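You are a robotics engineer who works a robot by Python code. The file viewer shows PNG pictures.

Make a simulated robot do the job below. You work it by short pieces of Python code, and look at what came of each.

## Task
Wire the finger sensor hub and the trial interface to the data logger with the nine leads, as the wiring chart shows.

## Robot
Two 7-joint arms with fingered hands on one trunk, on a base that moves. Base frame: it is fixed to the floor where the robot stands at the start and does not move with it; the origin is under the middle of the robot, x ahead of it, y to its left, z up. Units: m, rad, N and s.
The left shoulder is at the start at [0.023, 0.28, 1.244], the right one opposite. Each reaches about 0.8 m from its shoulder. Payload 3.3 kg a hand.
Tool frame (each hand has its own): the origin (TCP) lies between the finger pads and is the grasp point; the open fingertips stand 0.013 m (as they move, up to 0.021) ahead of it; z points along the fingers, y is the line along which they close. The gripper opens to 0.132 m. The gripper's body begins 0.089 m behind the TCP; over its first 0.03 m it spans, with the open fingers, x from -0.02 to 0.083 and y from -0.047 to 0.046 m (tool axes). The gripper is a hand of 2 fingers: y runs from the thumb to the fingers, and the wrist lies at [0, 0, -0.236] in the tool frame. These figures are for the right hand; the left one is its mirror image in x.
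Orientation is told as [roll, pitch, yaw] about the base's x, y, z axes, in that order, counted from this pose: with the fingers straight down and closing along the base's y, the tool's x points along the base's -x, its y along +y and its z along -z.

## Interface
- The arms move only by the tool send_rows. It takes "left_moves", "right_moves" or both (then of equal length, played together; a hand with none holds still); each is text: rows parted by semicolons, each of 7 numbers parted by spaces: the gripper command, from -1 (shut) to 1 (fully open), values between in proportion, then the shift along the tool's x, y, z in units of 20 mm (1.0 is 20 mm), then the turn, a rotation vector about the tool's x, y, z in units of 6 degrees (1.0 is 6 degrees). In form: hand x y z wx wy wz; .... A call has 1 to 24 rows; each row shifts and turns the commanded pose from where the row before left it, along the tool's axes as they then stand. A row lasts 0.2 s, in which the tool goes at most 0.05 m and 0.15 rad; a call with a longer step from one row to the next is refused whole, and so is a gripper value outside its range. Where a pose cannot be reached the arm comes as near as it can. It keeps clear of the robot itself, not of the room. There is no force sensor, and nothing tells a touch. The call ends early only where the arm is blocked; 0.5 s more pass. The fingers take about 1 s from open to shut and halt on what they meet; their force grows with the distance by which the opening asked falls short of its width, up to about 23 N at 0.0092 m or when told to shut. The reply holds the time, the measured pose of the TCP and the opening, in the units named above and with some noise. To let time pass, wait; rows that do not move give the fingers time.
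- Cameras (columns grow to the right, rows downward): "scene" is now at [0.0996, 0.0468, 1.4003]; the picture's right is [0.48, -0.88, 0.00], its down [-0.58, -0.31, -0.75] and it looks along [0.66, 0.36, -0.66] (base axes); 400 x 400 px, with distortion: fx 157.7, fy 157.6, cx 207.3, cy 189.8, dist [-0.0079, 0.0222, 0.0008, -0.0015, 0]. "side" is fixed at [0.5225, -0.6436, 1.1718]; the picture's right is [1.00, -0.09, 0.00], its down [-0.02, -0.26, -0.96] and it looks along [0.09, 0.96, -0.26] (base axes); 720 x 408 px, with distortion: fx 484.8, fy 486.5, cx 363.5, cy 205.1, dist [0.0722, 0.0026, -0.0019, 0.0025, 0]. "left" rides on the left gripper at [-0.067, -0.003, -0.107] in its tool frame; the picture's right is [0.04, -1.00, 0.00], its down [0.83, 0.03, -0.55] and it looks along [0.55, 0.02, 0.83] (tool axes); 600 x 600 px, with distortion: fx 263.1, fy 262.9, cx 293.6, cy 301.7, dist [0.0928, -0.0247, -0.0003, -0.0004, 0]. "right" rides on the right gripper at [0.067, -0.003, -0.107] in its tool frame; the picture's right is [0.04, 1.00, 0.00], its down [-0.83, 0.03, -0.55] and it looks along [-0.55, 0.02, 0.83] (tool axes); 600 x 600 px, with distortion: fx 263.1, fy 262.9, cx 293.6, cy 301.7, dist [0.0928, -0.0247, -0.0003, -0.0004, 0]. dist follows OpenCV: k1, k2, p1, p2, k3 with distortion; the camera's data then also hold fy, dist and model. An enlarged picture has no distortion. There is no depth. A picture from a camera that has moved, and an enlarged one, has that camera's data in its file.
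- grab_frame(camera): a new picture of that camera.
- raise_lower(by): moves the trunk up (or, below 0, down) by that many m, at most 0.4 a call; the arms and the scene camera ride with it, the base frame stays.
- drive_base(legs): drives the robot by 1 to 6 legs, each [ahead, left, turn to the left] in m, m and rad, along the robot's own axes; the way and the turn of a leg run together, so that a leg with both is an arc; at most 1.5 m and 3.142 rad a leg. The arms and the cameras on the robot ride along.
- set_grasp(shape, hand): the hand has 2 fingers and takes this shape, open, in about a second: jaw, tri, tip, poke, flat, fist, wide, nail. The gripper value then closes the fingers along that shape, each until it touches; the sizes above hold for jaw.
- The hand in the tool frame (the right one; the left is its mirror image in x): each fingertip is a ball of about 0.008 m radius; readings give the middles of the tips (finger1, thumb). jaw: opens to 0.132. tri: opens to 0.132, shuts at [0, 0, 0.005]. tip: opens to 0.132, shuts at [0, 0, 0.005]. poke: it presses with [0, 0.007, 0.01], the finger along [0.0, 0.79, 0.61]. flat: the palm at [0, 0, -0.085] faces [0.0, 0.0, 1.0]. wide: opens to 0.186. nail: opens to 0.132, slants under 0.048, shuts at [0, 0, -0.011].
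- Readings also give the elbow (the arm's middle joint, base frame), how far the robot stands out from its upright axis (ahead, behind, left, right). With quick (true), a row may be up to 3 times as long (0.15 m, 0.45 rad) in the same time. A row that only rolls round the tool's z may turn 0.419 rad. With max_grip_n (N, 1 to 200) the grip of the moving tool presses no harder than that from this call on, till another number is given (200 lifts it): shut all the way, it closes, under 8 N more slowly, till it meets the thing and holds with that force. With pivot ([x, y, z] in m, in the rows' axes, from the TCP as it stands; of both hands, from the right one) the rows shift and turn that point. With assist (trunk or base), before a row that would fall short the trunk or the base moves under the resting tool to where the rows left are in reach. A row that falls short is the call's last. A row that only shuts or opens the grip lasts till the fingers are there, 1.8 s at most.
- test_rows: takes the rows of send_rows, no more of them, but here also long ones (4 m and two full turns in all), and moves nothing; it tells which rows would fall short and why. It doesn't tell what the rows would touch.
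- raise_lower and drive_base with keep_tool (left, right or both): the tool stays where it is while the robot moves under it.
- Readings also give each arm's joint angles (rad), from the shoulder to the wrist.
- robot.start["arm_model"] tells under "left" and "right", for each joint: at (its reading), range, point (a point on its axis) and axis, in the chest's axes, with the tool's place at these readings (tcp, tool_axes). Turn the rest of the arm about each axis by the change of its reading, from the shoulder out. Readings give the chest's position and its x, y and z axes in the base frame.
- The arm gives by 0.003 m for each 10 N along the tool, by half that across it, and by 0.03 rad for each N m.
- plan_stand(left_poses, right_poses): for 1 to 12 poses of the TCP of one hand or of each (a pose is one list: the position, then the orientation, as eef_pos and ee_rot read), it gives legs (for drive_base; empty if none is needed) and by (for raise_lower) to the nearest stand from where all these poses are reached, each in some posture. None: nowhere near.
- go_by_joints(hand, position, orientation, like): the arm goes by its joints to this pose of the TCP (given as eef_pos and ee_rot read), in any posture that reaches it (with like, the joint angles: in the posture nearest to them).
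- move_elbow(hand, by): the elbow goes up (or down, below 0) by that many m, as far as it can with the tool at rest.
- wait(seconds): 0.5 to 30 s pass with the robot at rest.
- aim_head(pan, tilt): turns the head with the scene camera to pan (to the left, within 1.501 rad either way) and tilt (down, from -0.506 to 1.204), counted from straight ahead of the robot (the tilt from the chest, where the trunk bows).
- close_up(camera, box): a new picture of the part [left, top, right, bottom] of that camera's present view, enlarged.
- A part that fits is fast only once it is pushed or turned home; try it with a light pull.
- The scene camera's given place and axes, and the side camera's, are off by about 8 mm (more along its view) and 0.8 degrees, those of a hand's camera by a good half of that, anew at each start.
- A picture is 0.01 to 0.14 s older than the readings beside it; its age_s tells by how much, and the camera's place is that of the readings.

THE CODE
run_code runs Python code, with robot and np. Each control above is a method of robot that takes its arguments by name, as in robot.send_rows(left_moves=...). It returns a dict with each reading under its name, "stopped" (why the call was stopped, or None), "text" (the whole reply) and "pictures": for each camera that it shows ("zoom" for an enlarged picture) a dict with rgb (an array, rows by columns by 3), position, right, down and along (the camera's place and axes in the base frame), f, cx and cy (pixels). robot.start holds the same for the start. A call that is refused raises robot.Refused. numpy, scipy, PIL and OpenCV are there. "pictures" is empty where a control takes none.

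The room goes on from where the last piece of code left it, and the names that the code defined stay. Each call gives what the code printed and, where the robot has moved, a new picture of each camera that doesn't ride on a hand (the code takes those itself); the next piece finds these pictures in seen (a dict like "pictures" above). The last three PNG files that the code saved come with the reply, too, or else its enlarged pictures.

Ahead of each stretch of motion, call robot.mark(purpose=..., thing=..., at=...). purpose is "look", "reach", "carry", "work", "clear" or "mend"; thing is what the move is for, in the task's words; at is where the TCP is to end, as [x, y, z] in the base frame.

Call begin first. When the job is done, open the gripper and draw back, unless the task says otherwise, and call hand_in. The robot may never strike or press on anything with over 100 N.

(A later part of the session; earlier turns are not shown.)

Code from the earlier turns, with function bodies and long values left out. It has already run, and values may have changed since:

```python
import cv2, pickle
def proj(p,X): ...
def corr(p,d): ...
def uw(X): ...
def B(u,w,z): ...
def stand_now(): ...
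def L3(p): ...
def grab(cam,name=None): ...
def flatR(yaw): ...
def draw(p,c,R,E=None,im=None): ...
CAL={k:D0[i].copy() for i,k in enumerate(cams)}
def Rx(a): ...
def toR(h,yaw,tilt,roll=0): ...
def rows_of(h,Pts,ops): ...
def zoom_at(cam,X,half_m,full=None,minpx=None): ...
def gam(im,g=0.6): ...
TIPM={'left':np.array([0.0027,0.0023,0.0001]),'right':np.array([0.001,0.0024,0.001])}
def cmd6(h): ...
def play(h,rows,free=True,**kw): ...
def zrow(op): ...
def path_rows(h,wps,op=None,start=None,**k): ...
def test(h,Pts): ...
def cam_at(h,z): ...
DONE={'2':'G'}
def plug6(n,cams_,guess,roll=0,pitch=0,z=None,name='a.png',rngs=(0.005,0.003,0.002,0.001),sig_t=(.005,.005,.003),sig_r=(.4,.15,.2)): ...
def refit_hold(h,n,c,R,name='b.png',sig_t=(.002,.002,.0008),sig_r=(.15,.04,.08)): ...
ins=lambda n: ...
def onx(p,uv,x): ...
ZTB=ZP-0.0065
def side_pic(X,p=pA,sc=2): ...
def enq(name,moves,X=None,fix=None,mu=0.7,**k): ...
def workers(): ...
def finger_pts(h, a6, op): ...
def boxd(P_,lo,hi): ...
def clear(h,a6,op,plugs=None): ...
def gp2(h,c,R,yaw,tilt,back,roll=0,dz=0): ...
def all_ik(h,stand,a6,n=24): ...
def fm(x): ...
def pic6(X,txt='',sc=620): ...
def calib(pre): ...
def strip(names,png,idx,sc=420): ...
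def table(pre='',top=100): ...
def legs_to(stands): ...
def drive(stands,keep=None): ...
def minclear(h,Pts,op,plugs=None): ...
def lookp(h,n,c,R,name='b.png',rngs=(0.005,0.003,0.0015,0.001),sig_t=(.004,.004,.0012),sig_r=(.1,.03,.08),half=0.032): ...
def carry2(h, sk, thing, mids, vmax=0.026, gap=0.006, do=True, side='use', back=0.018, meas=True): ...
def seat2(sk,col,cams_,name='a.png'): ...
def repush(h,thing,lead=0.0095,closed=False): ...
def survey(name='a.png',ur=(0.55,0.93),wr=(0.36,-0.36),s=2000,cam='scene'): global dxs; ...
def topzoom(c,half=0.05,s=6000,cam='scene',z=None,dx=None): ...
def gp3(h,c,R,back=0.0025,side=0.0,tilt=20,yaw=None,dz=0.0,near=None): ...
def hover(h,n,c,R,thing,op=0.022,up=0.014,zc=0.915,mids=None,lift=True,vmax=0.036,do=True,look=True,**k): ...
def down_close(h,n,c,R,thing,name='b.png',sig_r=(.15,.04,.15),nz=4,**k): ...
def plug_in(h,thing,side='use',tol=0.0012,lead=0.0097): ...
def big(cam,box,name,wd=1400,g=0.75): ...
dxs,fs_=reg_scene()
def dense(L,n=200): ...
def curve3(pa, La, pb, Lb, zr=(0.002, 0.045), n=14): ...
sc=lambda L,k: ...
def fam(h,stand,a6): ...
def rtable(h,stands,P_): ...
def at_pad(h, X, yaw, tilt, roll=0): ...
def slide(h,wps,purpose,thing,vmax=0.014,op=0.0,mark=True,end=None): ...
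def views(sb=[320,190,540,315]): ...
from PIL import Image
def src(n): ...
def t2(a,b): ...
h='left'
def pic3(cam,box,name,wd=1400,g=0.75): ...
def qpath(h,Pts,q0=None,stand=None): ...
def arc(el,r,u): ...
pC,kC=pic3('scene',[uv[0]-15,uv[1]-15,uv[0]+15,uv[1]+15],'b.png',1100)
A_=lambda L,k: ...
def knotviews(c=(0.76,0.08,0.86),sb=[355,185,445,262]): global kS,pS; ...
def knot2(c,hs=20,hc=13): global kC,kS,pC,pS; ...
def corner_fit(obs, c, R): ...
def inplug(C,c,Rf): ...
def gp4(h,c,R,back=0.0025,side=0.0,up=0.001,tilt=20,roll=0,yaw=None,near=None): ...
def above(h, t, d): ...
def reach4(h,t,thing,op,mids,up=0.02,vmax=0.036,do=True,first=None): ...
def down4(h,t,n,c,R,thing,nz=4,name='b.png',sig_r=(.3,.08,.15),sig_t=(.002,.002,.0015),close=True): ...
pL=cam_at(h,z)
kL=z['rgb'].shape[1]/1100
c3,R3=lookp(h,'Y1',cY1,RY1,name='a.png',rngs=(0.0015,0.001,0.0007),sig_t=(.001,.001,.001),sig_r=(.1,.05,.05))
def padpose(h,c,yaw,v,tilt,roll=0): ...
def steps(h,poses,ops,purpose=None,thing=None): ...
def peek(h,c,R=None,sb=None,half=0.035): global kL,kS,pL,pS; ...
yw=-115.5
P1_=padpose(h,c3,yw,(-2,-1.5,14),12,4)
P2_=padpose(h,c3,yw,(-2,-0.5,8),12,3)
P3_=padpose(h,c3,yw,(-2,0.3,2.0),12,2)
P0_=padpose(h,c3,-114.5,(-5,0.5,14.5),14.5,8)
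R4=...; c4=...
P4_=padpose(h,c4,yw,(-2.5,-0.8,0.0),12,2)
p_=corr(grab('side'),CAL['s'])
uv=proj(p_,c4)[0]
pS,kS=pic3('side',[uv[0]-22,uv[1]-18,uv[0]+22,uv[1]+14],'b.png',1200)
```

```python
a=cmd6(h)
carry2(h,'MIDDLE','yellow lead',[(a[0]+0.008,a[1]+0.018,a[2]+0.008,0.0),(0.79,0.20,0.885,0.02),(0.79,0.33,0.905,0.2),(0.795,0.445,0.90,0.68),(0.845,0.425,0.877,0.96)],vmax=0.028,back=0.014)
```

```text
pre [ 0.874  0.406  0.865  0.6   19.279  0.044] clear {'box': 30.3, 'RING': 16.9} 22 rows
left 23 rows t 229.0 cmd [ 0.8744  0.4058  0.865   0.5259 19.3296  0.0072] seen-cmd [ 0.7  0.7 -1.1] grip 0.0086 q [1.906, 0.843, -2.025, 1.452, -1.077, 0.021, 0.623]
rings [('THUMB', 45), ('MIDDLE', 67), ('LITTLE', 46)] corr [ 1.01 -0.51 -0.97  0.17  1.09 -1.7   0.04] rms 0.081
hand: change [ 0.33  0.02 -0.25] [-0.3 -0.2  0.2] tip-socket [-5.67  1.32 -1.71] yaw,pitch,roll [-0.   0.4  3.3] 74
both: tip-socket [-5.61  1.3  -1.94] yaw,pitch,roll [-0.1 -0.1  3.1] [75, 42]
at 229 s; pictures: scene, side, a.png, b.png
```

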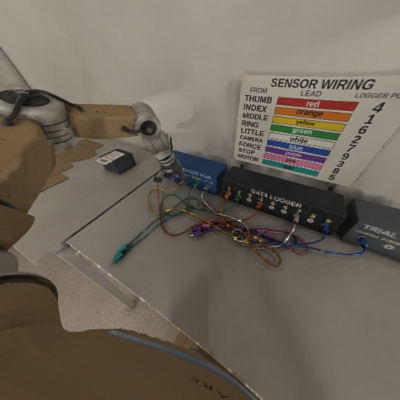

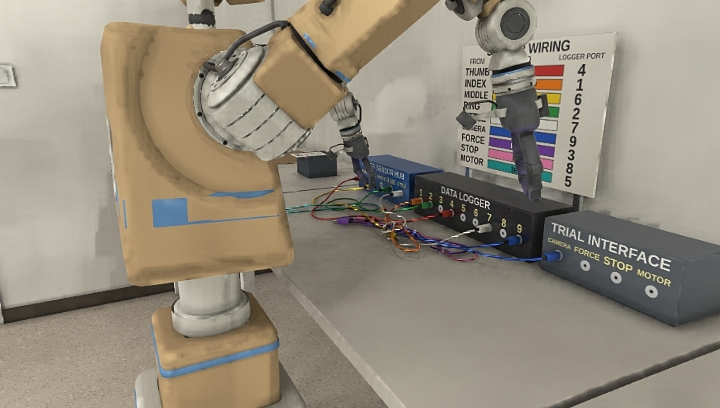

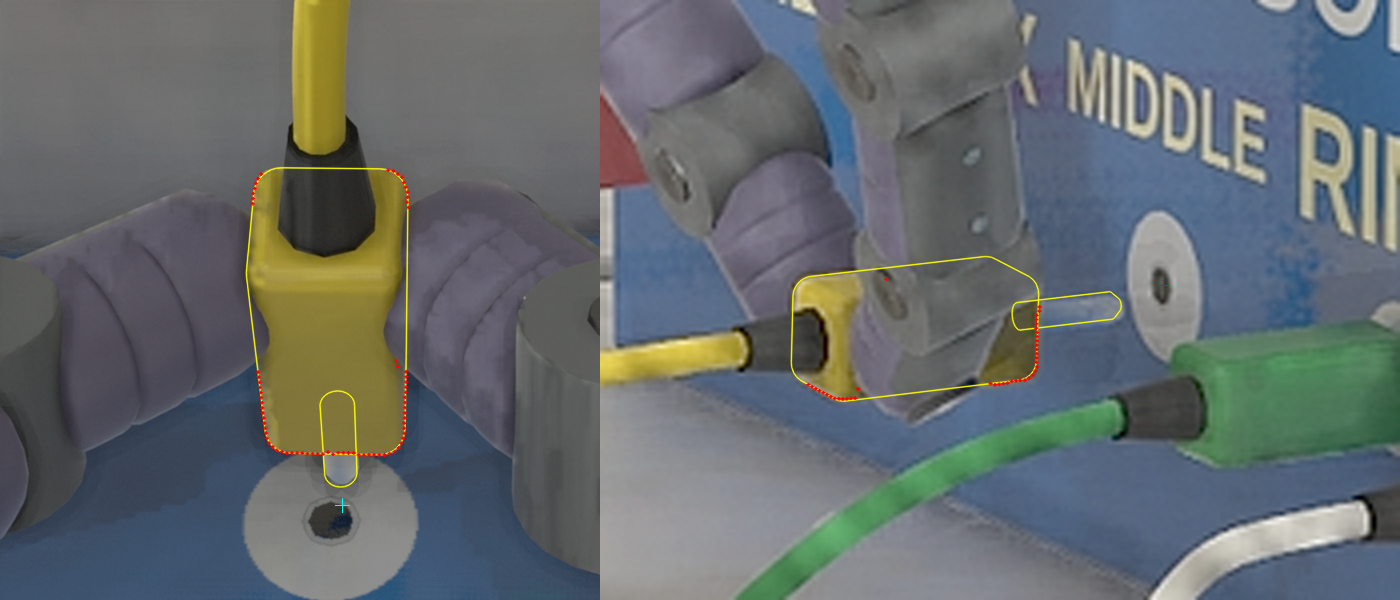

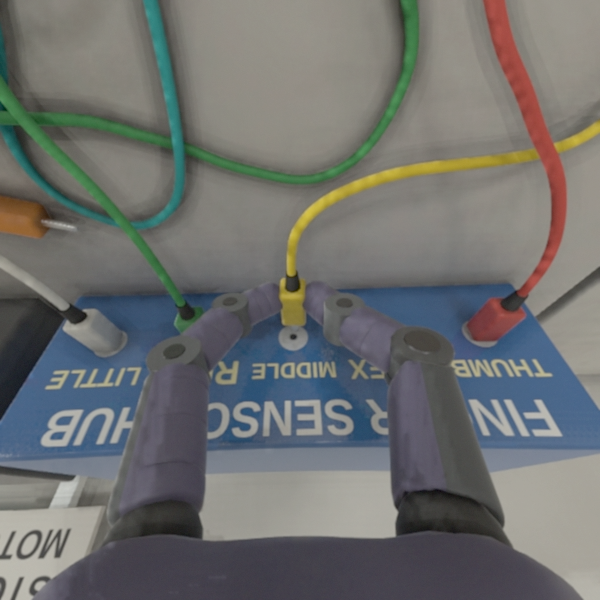

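```python
print(plug_in(h,'yellow lead'), DONE)
```

```text
align [ 3.61 -1.3   2.44] [0. 0. 0.]
left 2 rows t 229.7 cmd [ 0.8779  0.4046  0.8672  0.4715 19.3605 -0.0094] seen-cmd [-0.3  0.3 -0.6] grip 0.0086 q [1.908, 0.831, -2.021, 1.436, -1.082, 0.028, 0.621]
rings [('THUMB', 44), ('MIDDLE', 53), ('LITTLE', 45)] corr [-0.76 -0.8   0.36  0.28  0.24 -2.18  0.04] rms 0.06
hand: change [-0.02 -0.01 -0.1 ] [ 0.2 -0.5  0.1] tip-socket [-3.21 -0.92  0.72] yaw,pitch,roll [-0.   0.4  3.3] 74
both: tip-socket [-3.16 -0.94  0.52] yaw,pitch,roll [-0.1 -0.2  3.1] [75, 41]
left 7 rows t 231.1 cmd [ 0.9043  0.4054  0.8672  0.4715 19.3605 -0.0094] seen-cmd [-8.9  0.2 -1.4] grip 0.0087 q [1.878, 0.745, -2.03, 1.271, -1.077, 0.096, 0.559]
rings [('THUMB', 45), ('INDEX', 44), ('MIDDLE', 40), ('LITTLE', 46)] corr [ 0.58  0.14 -0.02 -1.09  0.46 -2.15  0.05] rms 0.056999999999999995
hand: change [-1.   -0.3  -0.26] [-0.  -2.3 -0.1] tip-socket [13.6  -0.06  0.6 ] yaw,pitch,roll [-0.4  1.4  3.1] 75
both: tip-socket [13.31 -0.14  0.42] yaw,pitch,roll [-0.5  0.3  2.5] [75, 36]
left 3 rows t 231.9 cmd [ 0.8928  0.4054  0.8672  0.4715 19.3605 -0.0094] seen-cmd [ 0.4 -0.4 -1. ] grip 0.0087 q [1.897, 0.778, -2.049, 1.342, -1.052, 0.07, 0.6]
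rings [('THUMB', 45), ('INDEX', 42), ('MIDDLE', 43), ('LITTLE', 45)] corr [-0.05 -1.56  0.37 -0.22  0.46 -2.14  0.06] rms 0.075
hand: change [ 1.21  0.23 -0.14] [0.4 0.2 0.1] tip-socket [13.15 -0.07  0.67] yaw,pitch,roll [-0.   0.8  2.7] 76
both: tip-socket [13.27 -0.11  0.47] yaw,pitch,roll [-0.1  0.4  2.5] [75, 38]
left 2 rows t 233.1 cmd [ 0.8927  0.4055  0.8667  0.56   19.39   -0.065 ] seen-cmd [-0.4  0.4 -1.7] grip 0.0287 q [1.897, 0.78, -2.049, 1.346, -1.054, 0.07, 0.602]
seated MIDDLE centre-socket [-13.84  -0.02  -0.24] ypr [0.2 1.7 3.5] 137
seated MIDDLE ['side'] [-14.05   0.03   0.14] ypr [0.5 0.3 0.5] [51]
True {'2': 'G', 'RING': 'G', 'THUMB': 'R', '4': 'R', 'LITTLE': 'W', '1': 'O', '9': 'B', '7': 'W', 'CAMERA': 'B', 'MIDDLE': 'Y'}
at 233 s; pictures: scene, side, c.png, a.png, b.png
```

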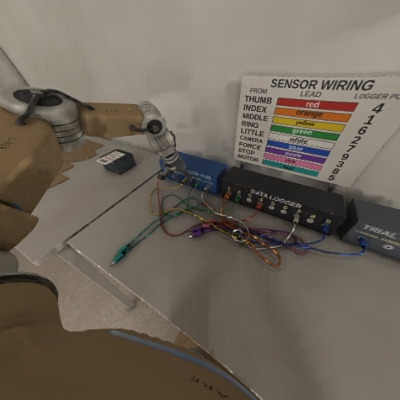

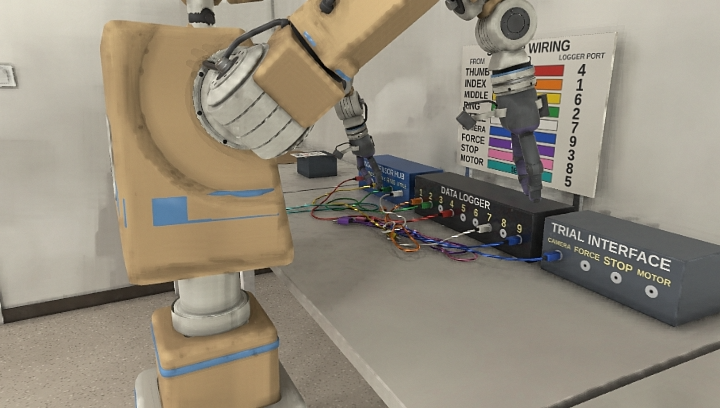

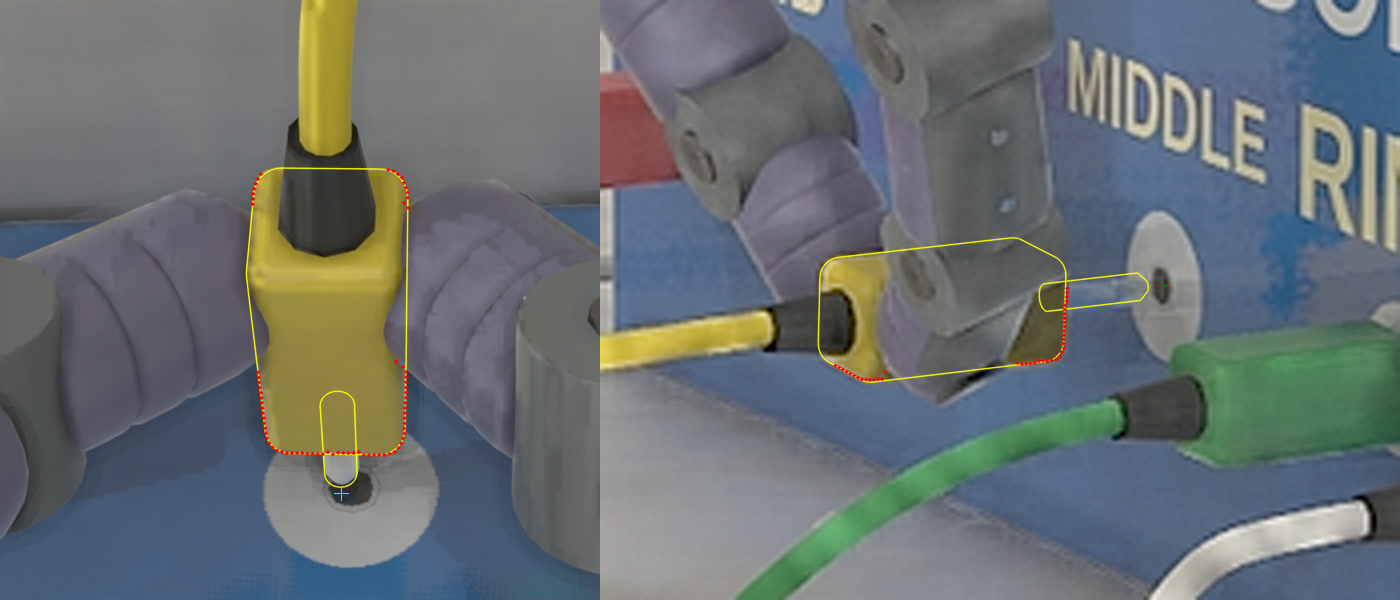

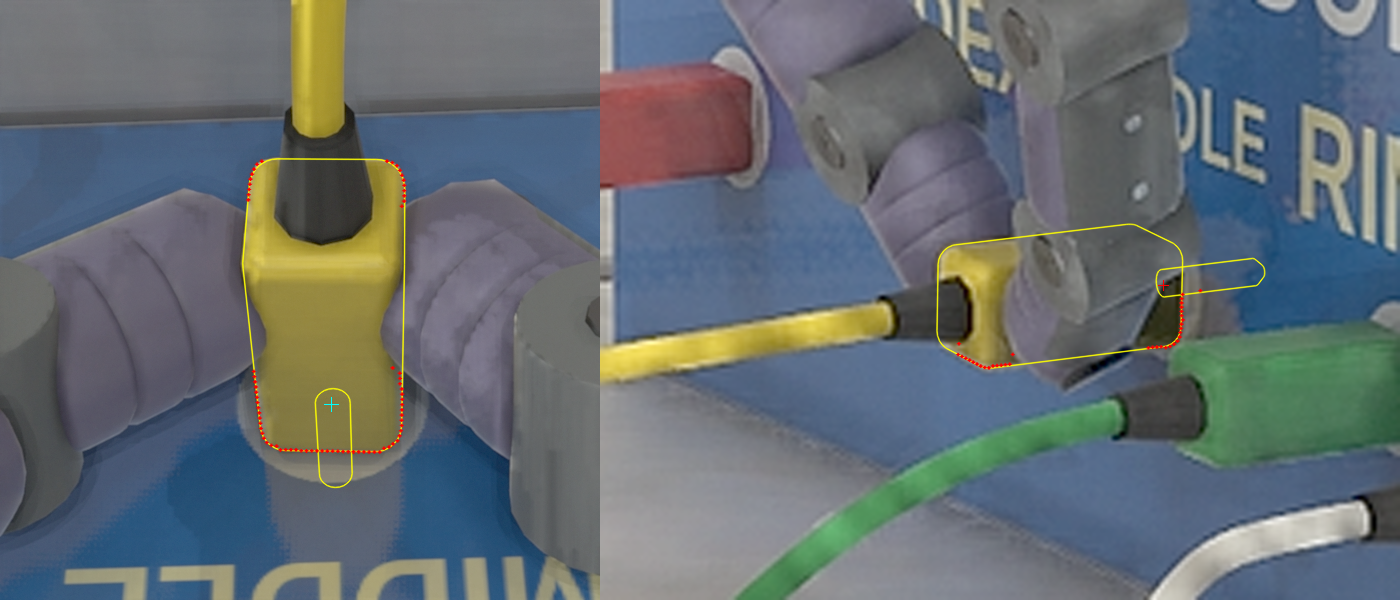

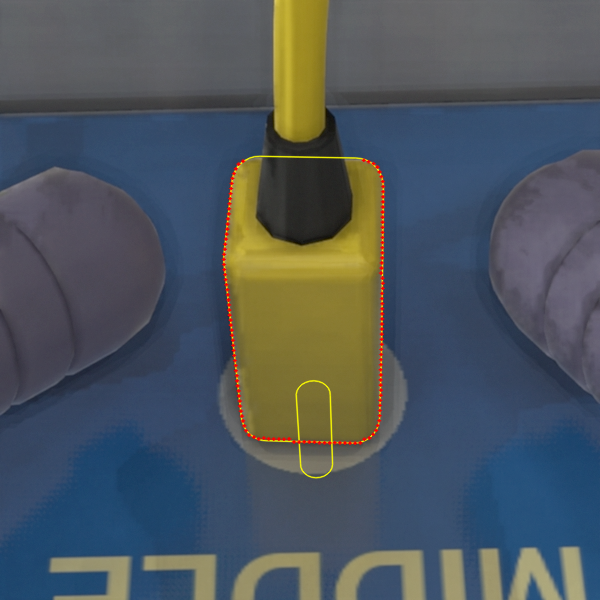

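```python
survey('c.png',wr=(0.60,-0.12))
knot2((0.84,0.27,0.845),22,17)
cO,RO=plug6('O2',[('side',None),('scene',dxs)],(0.848,0.280,68),name=None)
```

```text
scene reg 5 [ 0.1  0.4  0.7 -0.6 -0.4  0.9]
O2 [0.8464 0.2706 0.8315] dz -0.1 ypr [72.5 -1.7  0.3] [103, 121]
at 233 s; pictures: c.png, a.png, b.png
```

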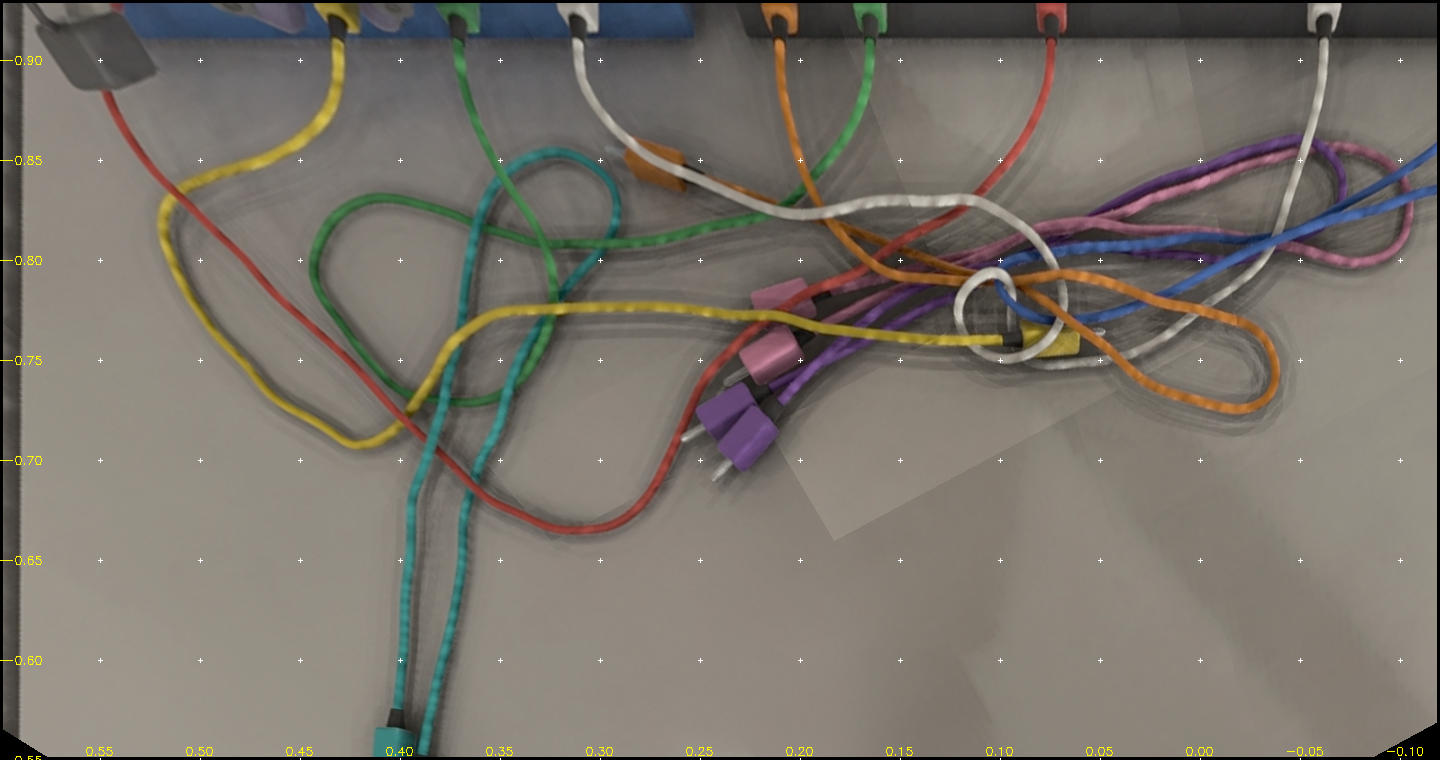

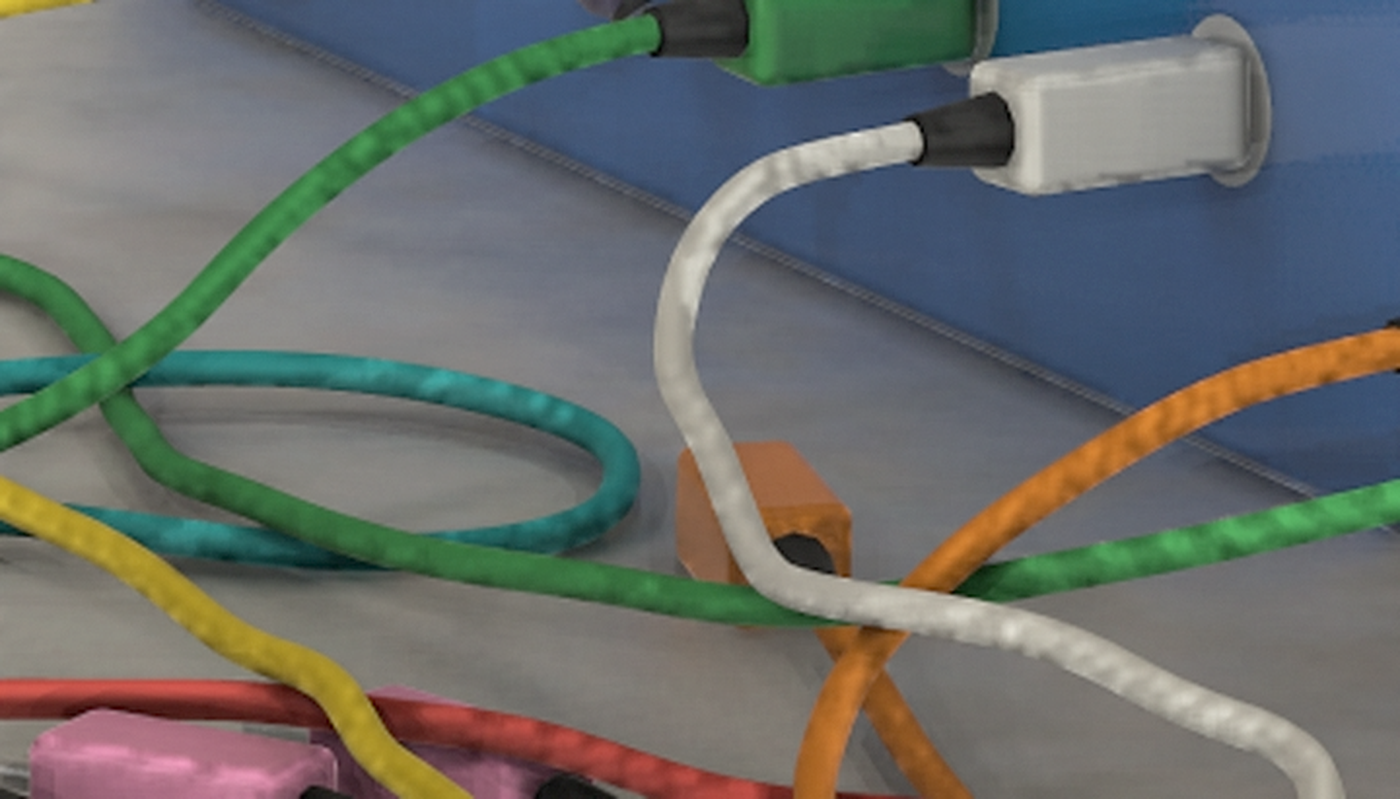

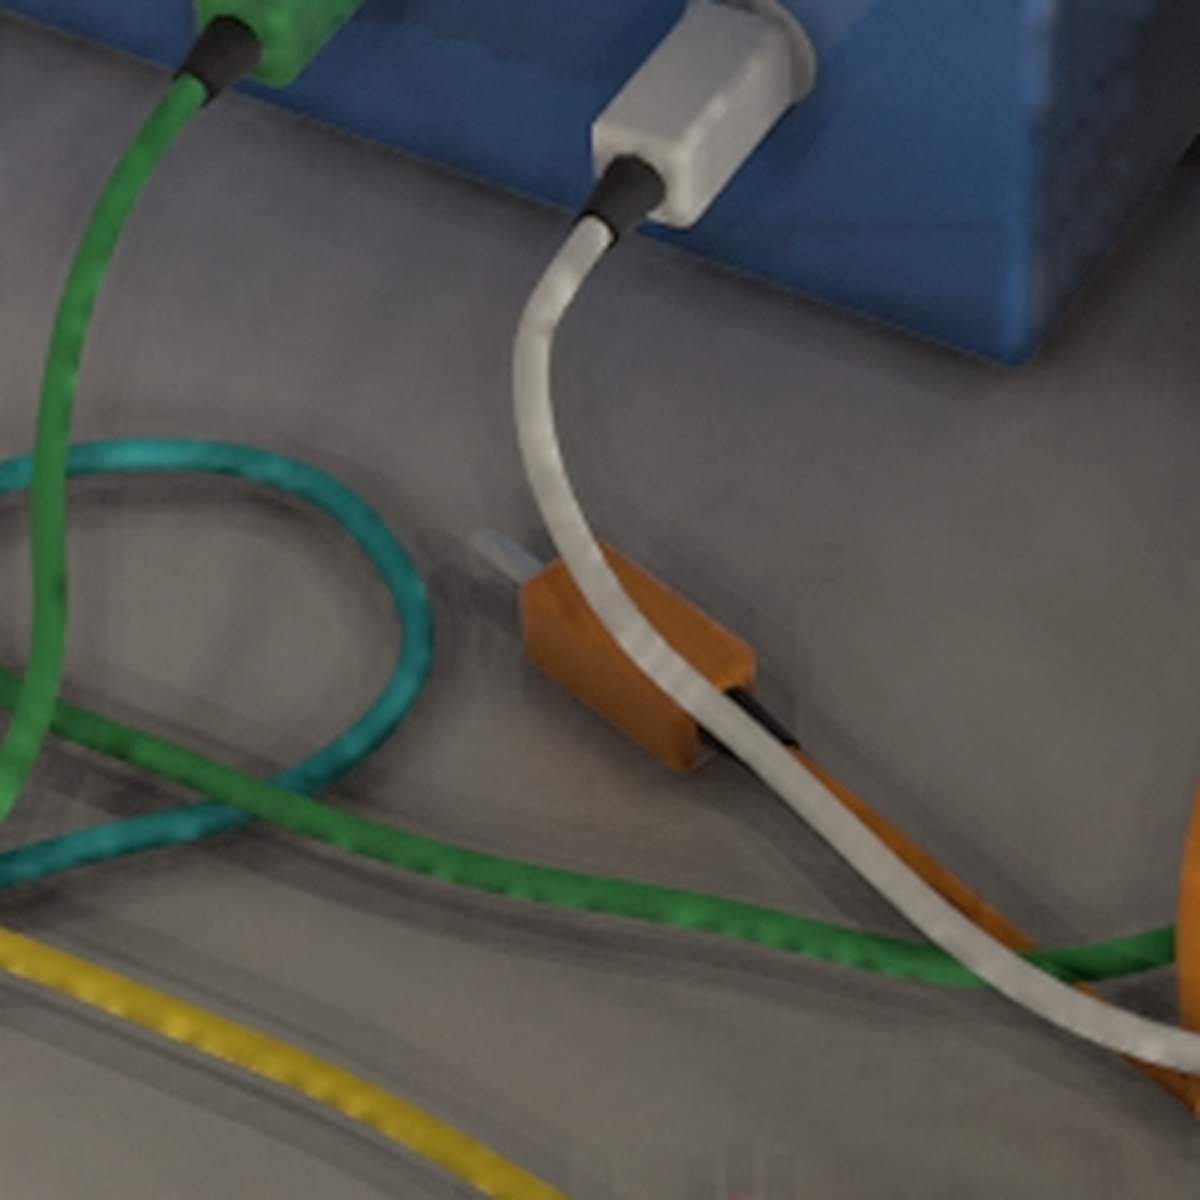

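```python
Ws=[(918,138),(850,148),(770,180),(705,240),(675,320),(678,390),(710,460),(745,530),(780,580),(850,605),(950,615),(1050,645)]
Wc=[(600,230),(565,275),(537,330),(532,410),(555,500),(595,590),(660,670),(760,750),(860,850),(960,945),(1070,1020),(1190,1052)]
W3=curve3(pC,A_(Wc,kC),pS,A_(Ws,kS),zr=(0.015,0.05),n=16); Rf=flatR(np.radians(72.5)); print(np.c_[(W3[:,:3]*1000).round(1),inplug(W3,cO,Rf)])
G3=curve3(pC,A_([(280,805),(450,865),(650,910),(850,950),(1000,968)],kC),pS,A_([(280,530),(450,560),(650,590),(800,607),(900,600),(1000,580)],kS),zr=(0.001,0.03),n=7); print(inplug(G3,cO,Rf))
SS_=[stand_now(),(0.35,-0.05,0),(0.35,-0.08,0),(0.35,-0.1,0),(0.35,-0.05,8),(0.35,0.0,10)]
P_={'%d'%i:[0.846,0.268,0.835,y,t,r] for i,(y,t,r) in enumerate([(72,20,0),(72,20,-20),(72,20,-35),(72,35,0),(72,35,-20),(72,5,-20),(55,20,0),(55,20,-20),(40,20,0)])}; P_['IND']=ins('INDEX'); P_['6']=ins('6')
rtable('left',SS_,P_)
for k,p in P_.items(): print(k,clear('left',np.r_[p,0][:6],0.018))
```

```text
[[ 875.8  290.4   39.6   27.8  -22.1   33.2    0.3]
 [ 864.3  290.    39.3   24.   -11.3   32.9    0.5]
 [ 854.5  287.5   37.2   18.6   -2.6   30.8    0.8]
 [ 846.3  282.    34.5   10.9    3.5   28.1    0.6]
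 [ 839.6  275.3   31.8    2.5    7.9   25.4    0.2]
 [ 834.8  268.6   28.2   -5.4   10.5   21.8    0.1]
 [ 831.   260.7   25.5  -14.    11.7   19.1    0.6]
 [ 825.5  250.4   27.6  -25.5   13.9   21.2    0.4]
 [ 819.   239.4   31.8  -38.    16.7   25.4    0.2]
 [ 816.1  231.    30.6  -46.8   17.    24.2    0.3]
 [ 819.   226.2   21.3  -50.6   12.8   14.9    0.1]
 [ 815.2  217.6   21.   -59.9   13.8   14.6    3. ]
 [ 809.3  207.8   24.3  -71.    16.5   17.9    4.1]
 [ 804.9  198.3   27.   -81.4   17.8   20.6    0.6]
 [ 787.2  182.8   49.5 -101.5   30.    43.1    0.5]
 [ 807.3  182.8   25.8  -95.5   10.9   19.4    0.6]]
[[ 11.7  43.7  -1.8   0.4]
 [ -4.7  40.6   1.5   0.1]
 [-19.1  35.7   3.9   0.6]
 [-32.7  30.3   6.3   0.3]
 [-45.8  24.7   8.4   0.1]
 [-58.2  18.8  10.2   0.5]
 [-69.9  12.2  12.3   0.4]]
left                   0   1   2   3   4   5   6   7   8   IND
(0.349, -0.005, 0.311) 10  18  25   .   8  28   .  27  20  29 
(0.35, -0.05, 0.0)     11  20  33   3   9  29  -4  29  20  29 
(0.35, -0.08, 0.0)     11  21  40   3  10  30  10  31  20  36 
(0.35, -0.1, 0.0)      11  22  45   4  11  31  18  32  20  29 
(0.35, -0.05, 8.0)      8  23  38   .  12  31   .  33  21  11 
(0.35, 0.0, 10.0)      -4  21  31   .   9  30   .  31  20  37 
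0 {'box': 18.9}
1 {'box': 36.0}
2 {'box': 43.7}
3 {'box': 22.3, '1': 12.5}
4 {'box': 37.9}
5 {'box': 33.5}
6 {'box': -1.2, '7': -0.1}
7 {'box': 41.9}
8 {'box': 40.1, '1': 15.1}
IND {'box': -1.2, 'THUMB': 19.4, 'MIDDLE': 10.0}
at 233 s; pictures: none, as the robot has not moved
```

```python
yw=72.0
tO=padpose(h,cO,yw,(-2.5,0,1.5),16,-4); hv=padpose(h,cO,yw,(-3,-9,38),16,-6)
a=cmd6(h); w=[a+[-0.012,0,0.028,0,0,0],np.r_[0.855,0.36,0.912,a[3:]+(hv[3:]-a[3:])*0.45],np.r_[0.852,0.285,0.898,a[3:]+(hv[3:]-a[3:])*0.93],hv]
qpath(h,w+[tO])
rows,Pts=path_rows(h,w,0.005,vmax=0.034,op_by=0.95); 
ops=[0.027]*3+list(np.linspace(0.027,0.005,len(Pts)-4)); rows=rows_of(h,Pts,ops)
print(len(rows),minclear(h,Pts[2:],0.02),clear(h,hv,0.005),clear(h,padpose(h,cO,yw,(-3,-8,17),16,-6),0.005),clear(h,tO,0.019),test(h,Pts))
```

```text
[ 0.881  0.405  0.895  0.56  19.39  -0.065] e 0.0 q [ 1.89  0.82 -1.9   1.36 -1.2   0.04  0.56] m 0.27 elbow [0.59 0.47 1.19]
[ 0.855  0.36   0.912 32.708 17.864 -2.736] e 0.0 q [ 2.02  0.67 -2.02  1.55 -1.29  0.02  1.41] m 0.17 elbow [0.61 0.44 1.23]
[ 0.852  0.285  0.898 66.999 16.237 -5.585] e 0.0 q [ 2.01  0.34 -2.11  1.43 -1.32  0.14  2.19] m 0.15 elbow [0.65 0.35 1.24]
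[ 0.852  0.264  0.871 72.    16.    -6.   ] e 0.0 q [ 1.93  0.27 -2.09  1.37 -1.32  0.11  2.3 ] m 0.15 elbow [0.66 0.33 1.22]
[ 0.844  0.267  0.834 72.    16.    -4.   ] e 0.0 q [ 1.83  0.26 -2.07  1.34 -1.32  0.05  2.3 ] m 0.15 elbow [0.66 0.33 1.19]
12 {'box': 16.5, 'LITTLE': 17.7} {'box': 20.4} {'box': 21.4} {'box': 23.3} True
at 233 s; pictures: scene, side
```

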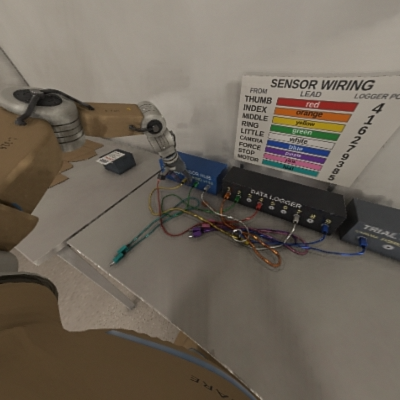

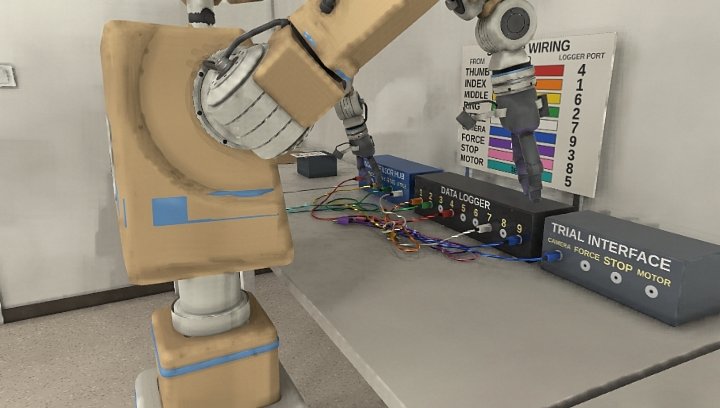

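```python
ops=[0.027]*3+list(np.linspace(0.027,0.012,len(Pts)-4)); rows=rows_of(h,Pts,ops)
robot.mark(purpose='reach',thing='orange lead',at=L3(B(*tO[:3]))); play(h,rows+[zrow(0.012)])
cO2,RO2=lookp(h,'O2',cO,RO,name='c.png',rngs=(0.003,0.0015,0.001),sig_t=(.003,.003,.0005))
peek(h,cO2+[0,0,0.01],None)
Wl=proj(pL,np.array([B(x[0],x[1],ZTB+x[2]) for x in W3[:10]]))/kL; im=np.array(Image.open('a.png'))
for p_ in Wl: cv2.circle(im,tuple(p_.astype(int)),5,(255,0,0),-1)
Image.fromarray(im).save('a.png')
```

```text
left 13 rows t 236.3 cmd [ 0.8521  0.2642  0.8707 71.9997 15.9486 -5.9459] seen-cmd [-0.5  0.   0.6] grip 0.0115 q [1.955, 0.26, -2.121, 1.401, -1.297, 0.131, 2.335]
plug [0.8485 0.2694 0.8318] moved [ 2.2 -1.2  0.4] dz 0.3 ypr [72.7  0.8 -0.2] 139
at 236 s; pictures: scene, side, c.png, b.png, a.png
```

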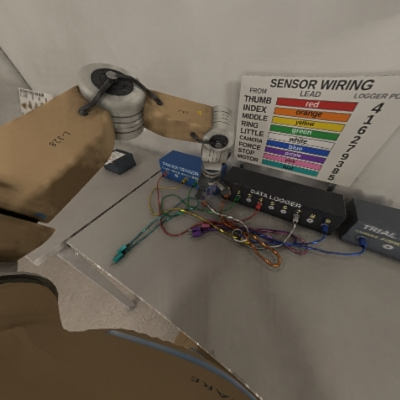

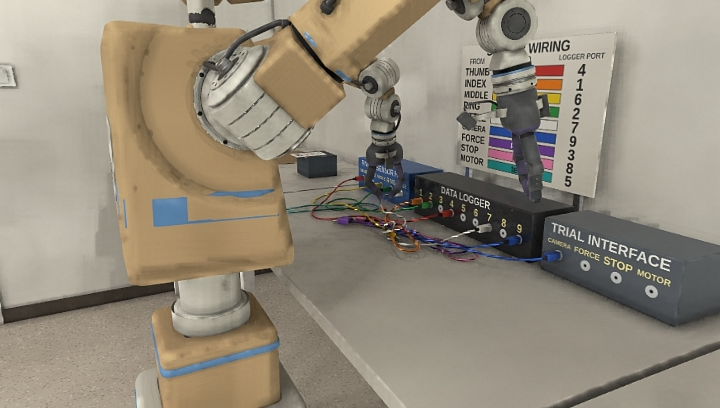

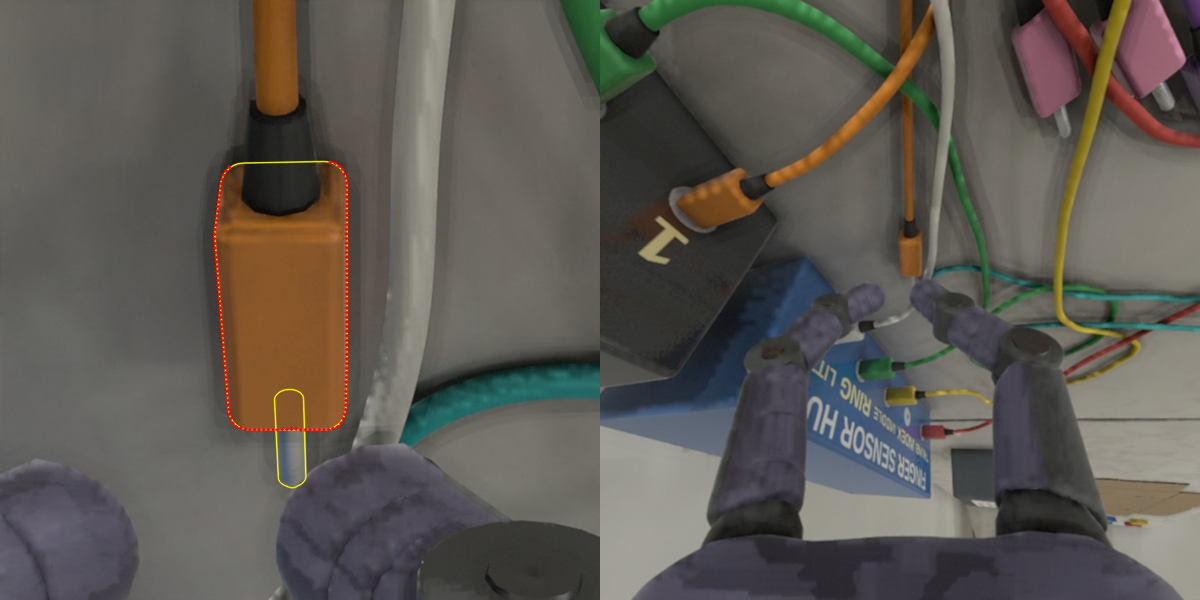

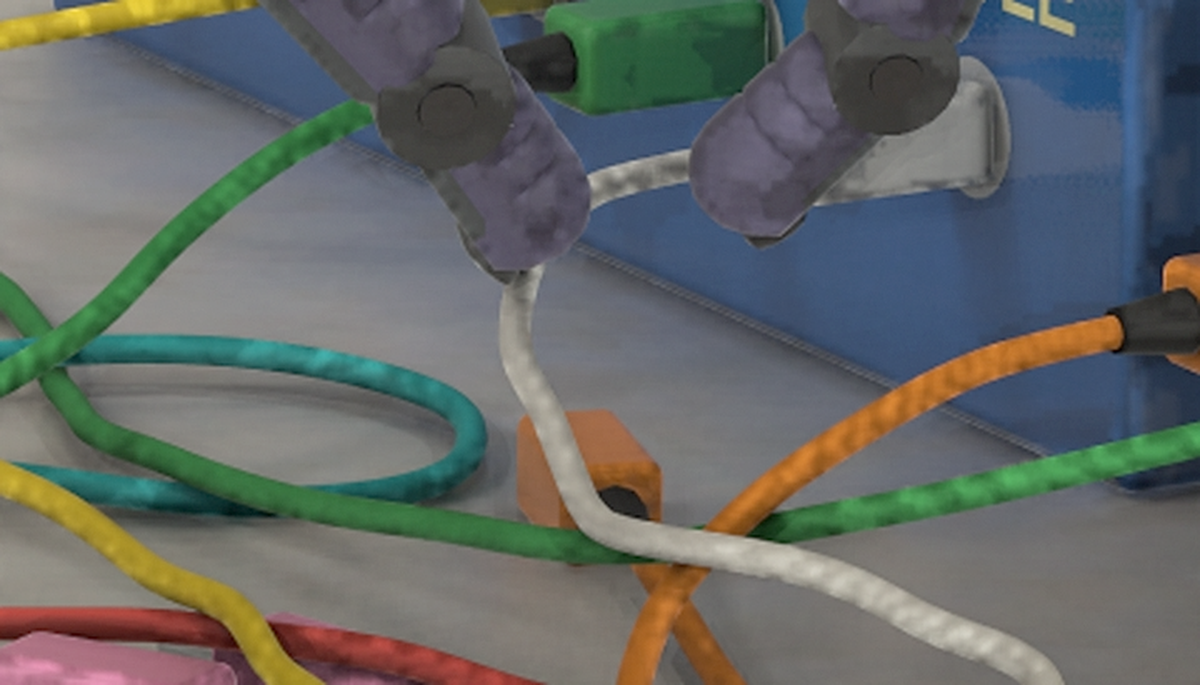

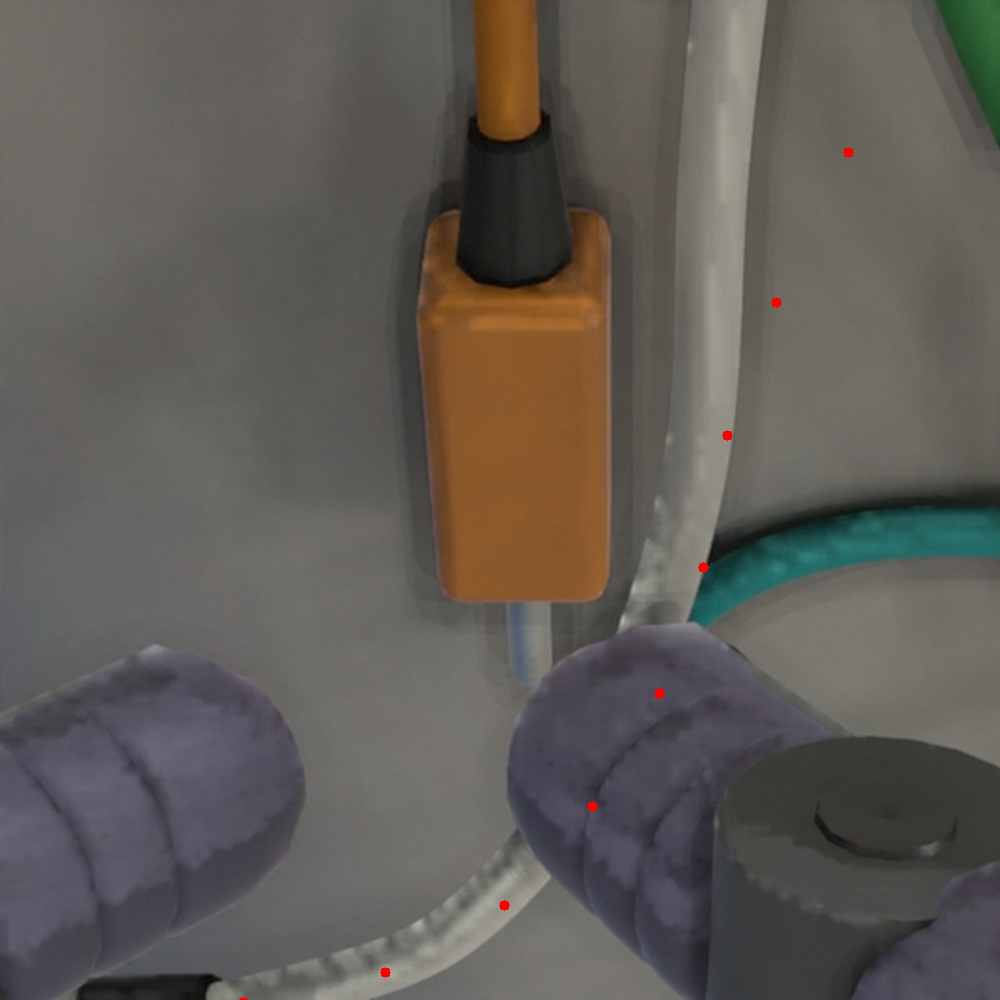

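```python
yw=72.5
Ps=[padpose(h,cO2,yw,v,16,r) for v,r in [((-5,-10,33),-5),((-5,-10,24),-4),((-5,-10,17.5),-3),((-4,-4,15),-3),((-3,-1,9.5),-3),((-2.5,0,1.5),-2),((-2.5,0,1.5),-2)]]
print([clear(h,p,o) for p,o in zip(Ps,[0.005,0.005,0.005,0.010,0.017,0.019,0.019])])
steps(h,Ps,[0.005,0.005,0.005,0.011,0.017,0.019,0.019],'reach','orange lead')
peek(h,cO2,RO2)
```

```text
[{'box': 16.7}, {'box': 15.8}, {'box': 14.9}, {'box': 19.0}, {'box': 19.7}, {'box': 19.1}, {'box': 19.1}]
left 7 rows t 237.9 cmd [ 0.8464  0.266   0.8346 72.4685 15.9915 -1.9983] seen-cmd [ 0.9 -0.4  0.5] grip 0.0201 q [1.864, 0.204, -2.152, 1.285, -1.295, 0.15, 2.302]
at 238 s; pictures: scene, side, a.png, b.png
```

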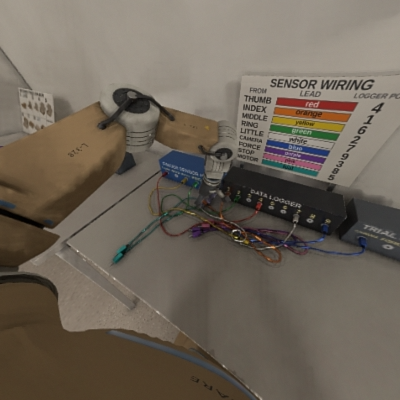

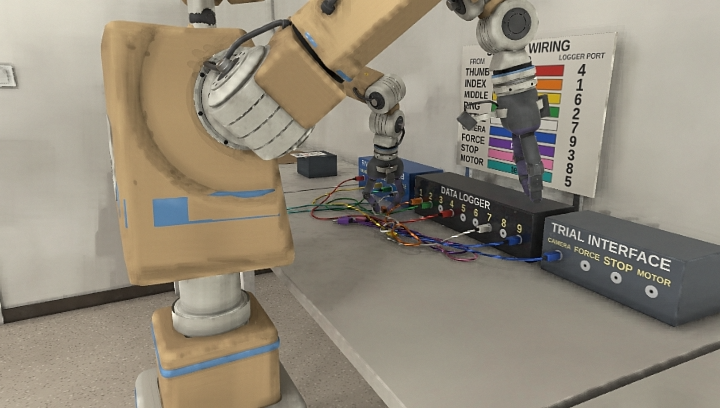

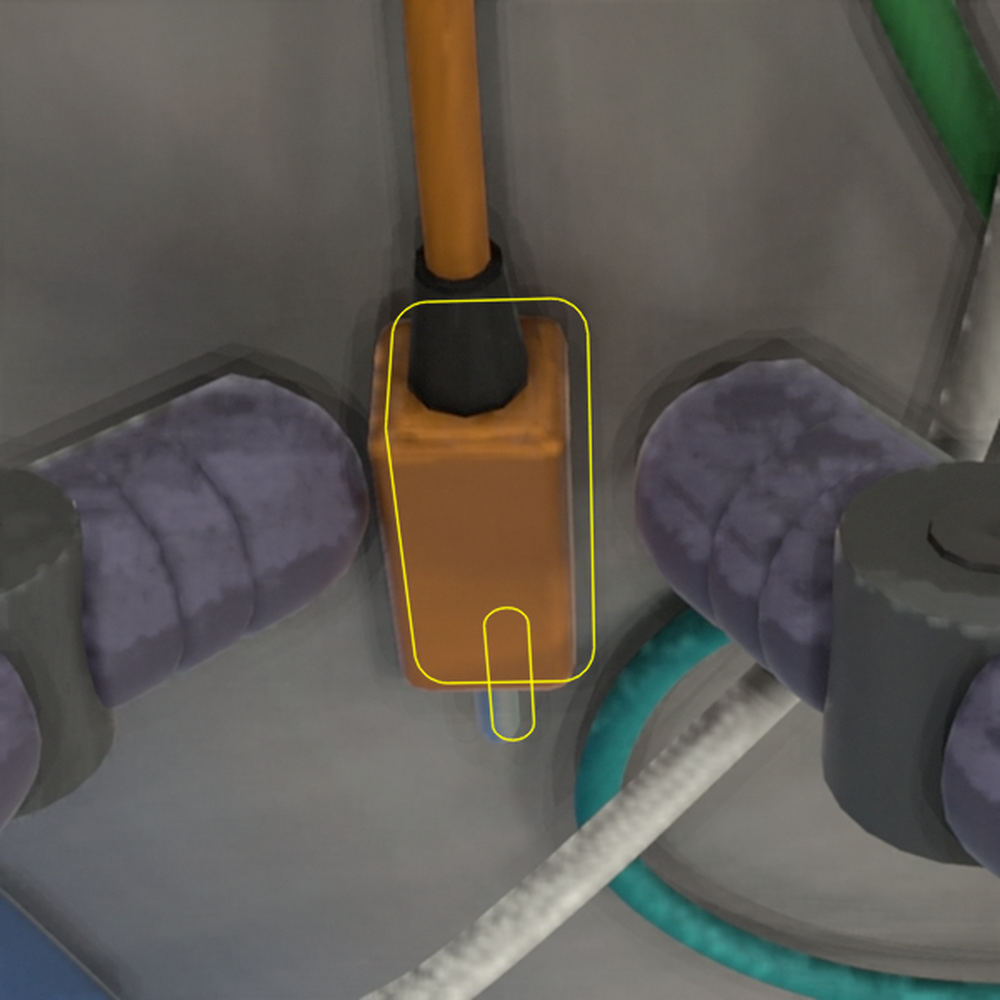

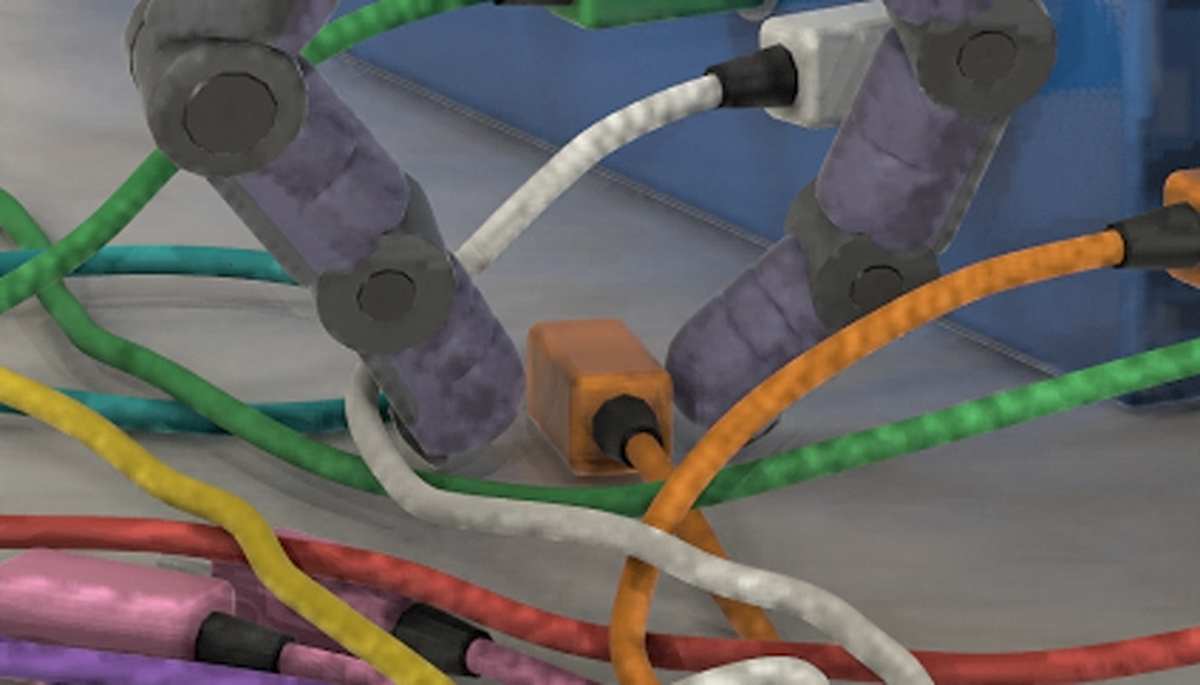

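```python
cO3=cO2+flatR(np.radians(yw))@np.array([0.0008,-0.0013,0])
P4_=padpose(h,cO3,yw,(-3.0,-0.3,1.0),16,-2)
steps(h,[P4_]*5,[0.019]+[0]*4,'reach','orange lead')
print(refit_hold(h,'O2',cO3,RO2,'a.png',sig_r=(.15,.05,.15)))
a=cmd6(h)
mids=[(a[0]-0.002,a[1]-0.008,a[2]+0.012,0.06),(0.841,0.256,0.872,0.3),(0.838,0.275,0.890,0.42),(0.832,0.34,0.893,0.5),(0.833,0.41,0.888,0.7),(0.845,0.452,0.876,0.95)]
carry2(h,'INDEX','orange lead',mids,vmax=0.014,back=0.012,do=False)
```

```text
left 5 rows t 239.6 cmd [ 0.8473  0.2661  0.834  72.4454 16.0062 -1.8987] seen-cmd [-1.4  0.5  0.2] grip 0.0083 q [1.861, 0.197, -2.155, 1.267, -1.297, 0.157, 2.293]
held O2 ypr [72.3  0.2  0.2] dz -0.3 pad in plug frame [-4.  -1.3  1.6] 79
True
pre [ 0.875  0.459  0.867 -0.35  15.851 -0.028] clear {'box': 20.5, 'MIDDLE': 16.0} 22 rows
[[ 0.847  0.266  0.834 72.445 16.006 -1.899]
 [ 0.846  0.261  0.84  70.713 16.003 -1.854]
 [ 0.844  0.257  0.852 64.518 15.989 -1.695]
 [ 0.843  0.256  0.863 56.867 15.973 -1.498]
 [ 0.841  0.256  0.874 49.339 15.957 -1.305]
 [ 0.839  0.265  0.885 44.578 15.947 -1.183]
 [ 0.838  0.277  0.89  41.435 15.94  -1.102]
 [ 0.836  0.291  0.892 39.827 15.937 -1.061]
 [ 0.834  0.305  0.892 38.845 15.935 -1.035]
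 [ 0.833  0.319  0.893 37.968 15.933 -1.013]
 [ 0.832  0.332  0.893 36.872 15.93  -0.985]
 [ 0.832  0.346  0.893 35.216 15.927 -0.942]
 [ 0.832  0.36   0.892 33.031 15.922 -0.886]
 [ 0.832  0.374  0.892 30.411 15.917 -0.819]
 [ 0.832  0.388  0.89  27.373 15.91  -0.74 ]
 [ 0.833  0.402  0.889 23.893 15.903 -0.651]
 [ 0.833  0.415  0.887 19.786 15.894 -0.546]
 [ 0.835  0.429  0.884 14.439 15.883 -0.408]
 [ 0.839  0.441  0.881  8.523 15.87  -0.256]
 [ 0.846  0.452  0.876  3.048 15.858 -0.115]
 [ 0.857  0.458  0.87   0.172 15.852 -0.041]
 [ 0.87   0.459  0.867 -0.35  15.851 -0.028]
 [ 0.875  0.459  0.867 -0.35  15.851 -0.028]]
at 240 s; pictures: scene, side, a.png
```

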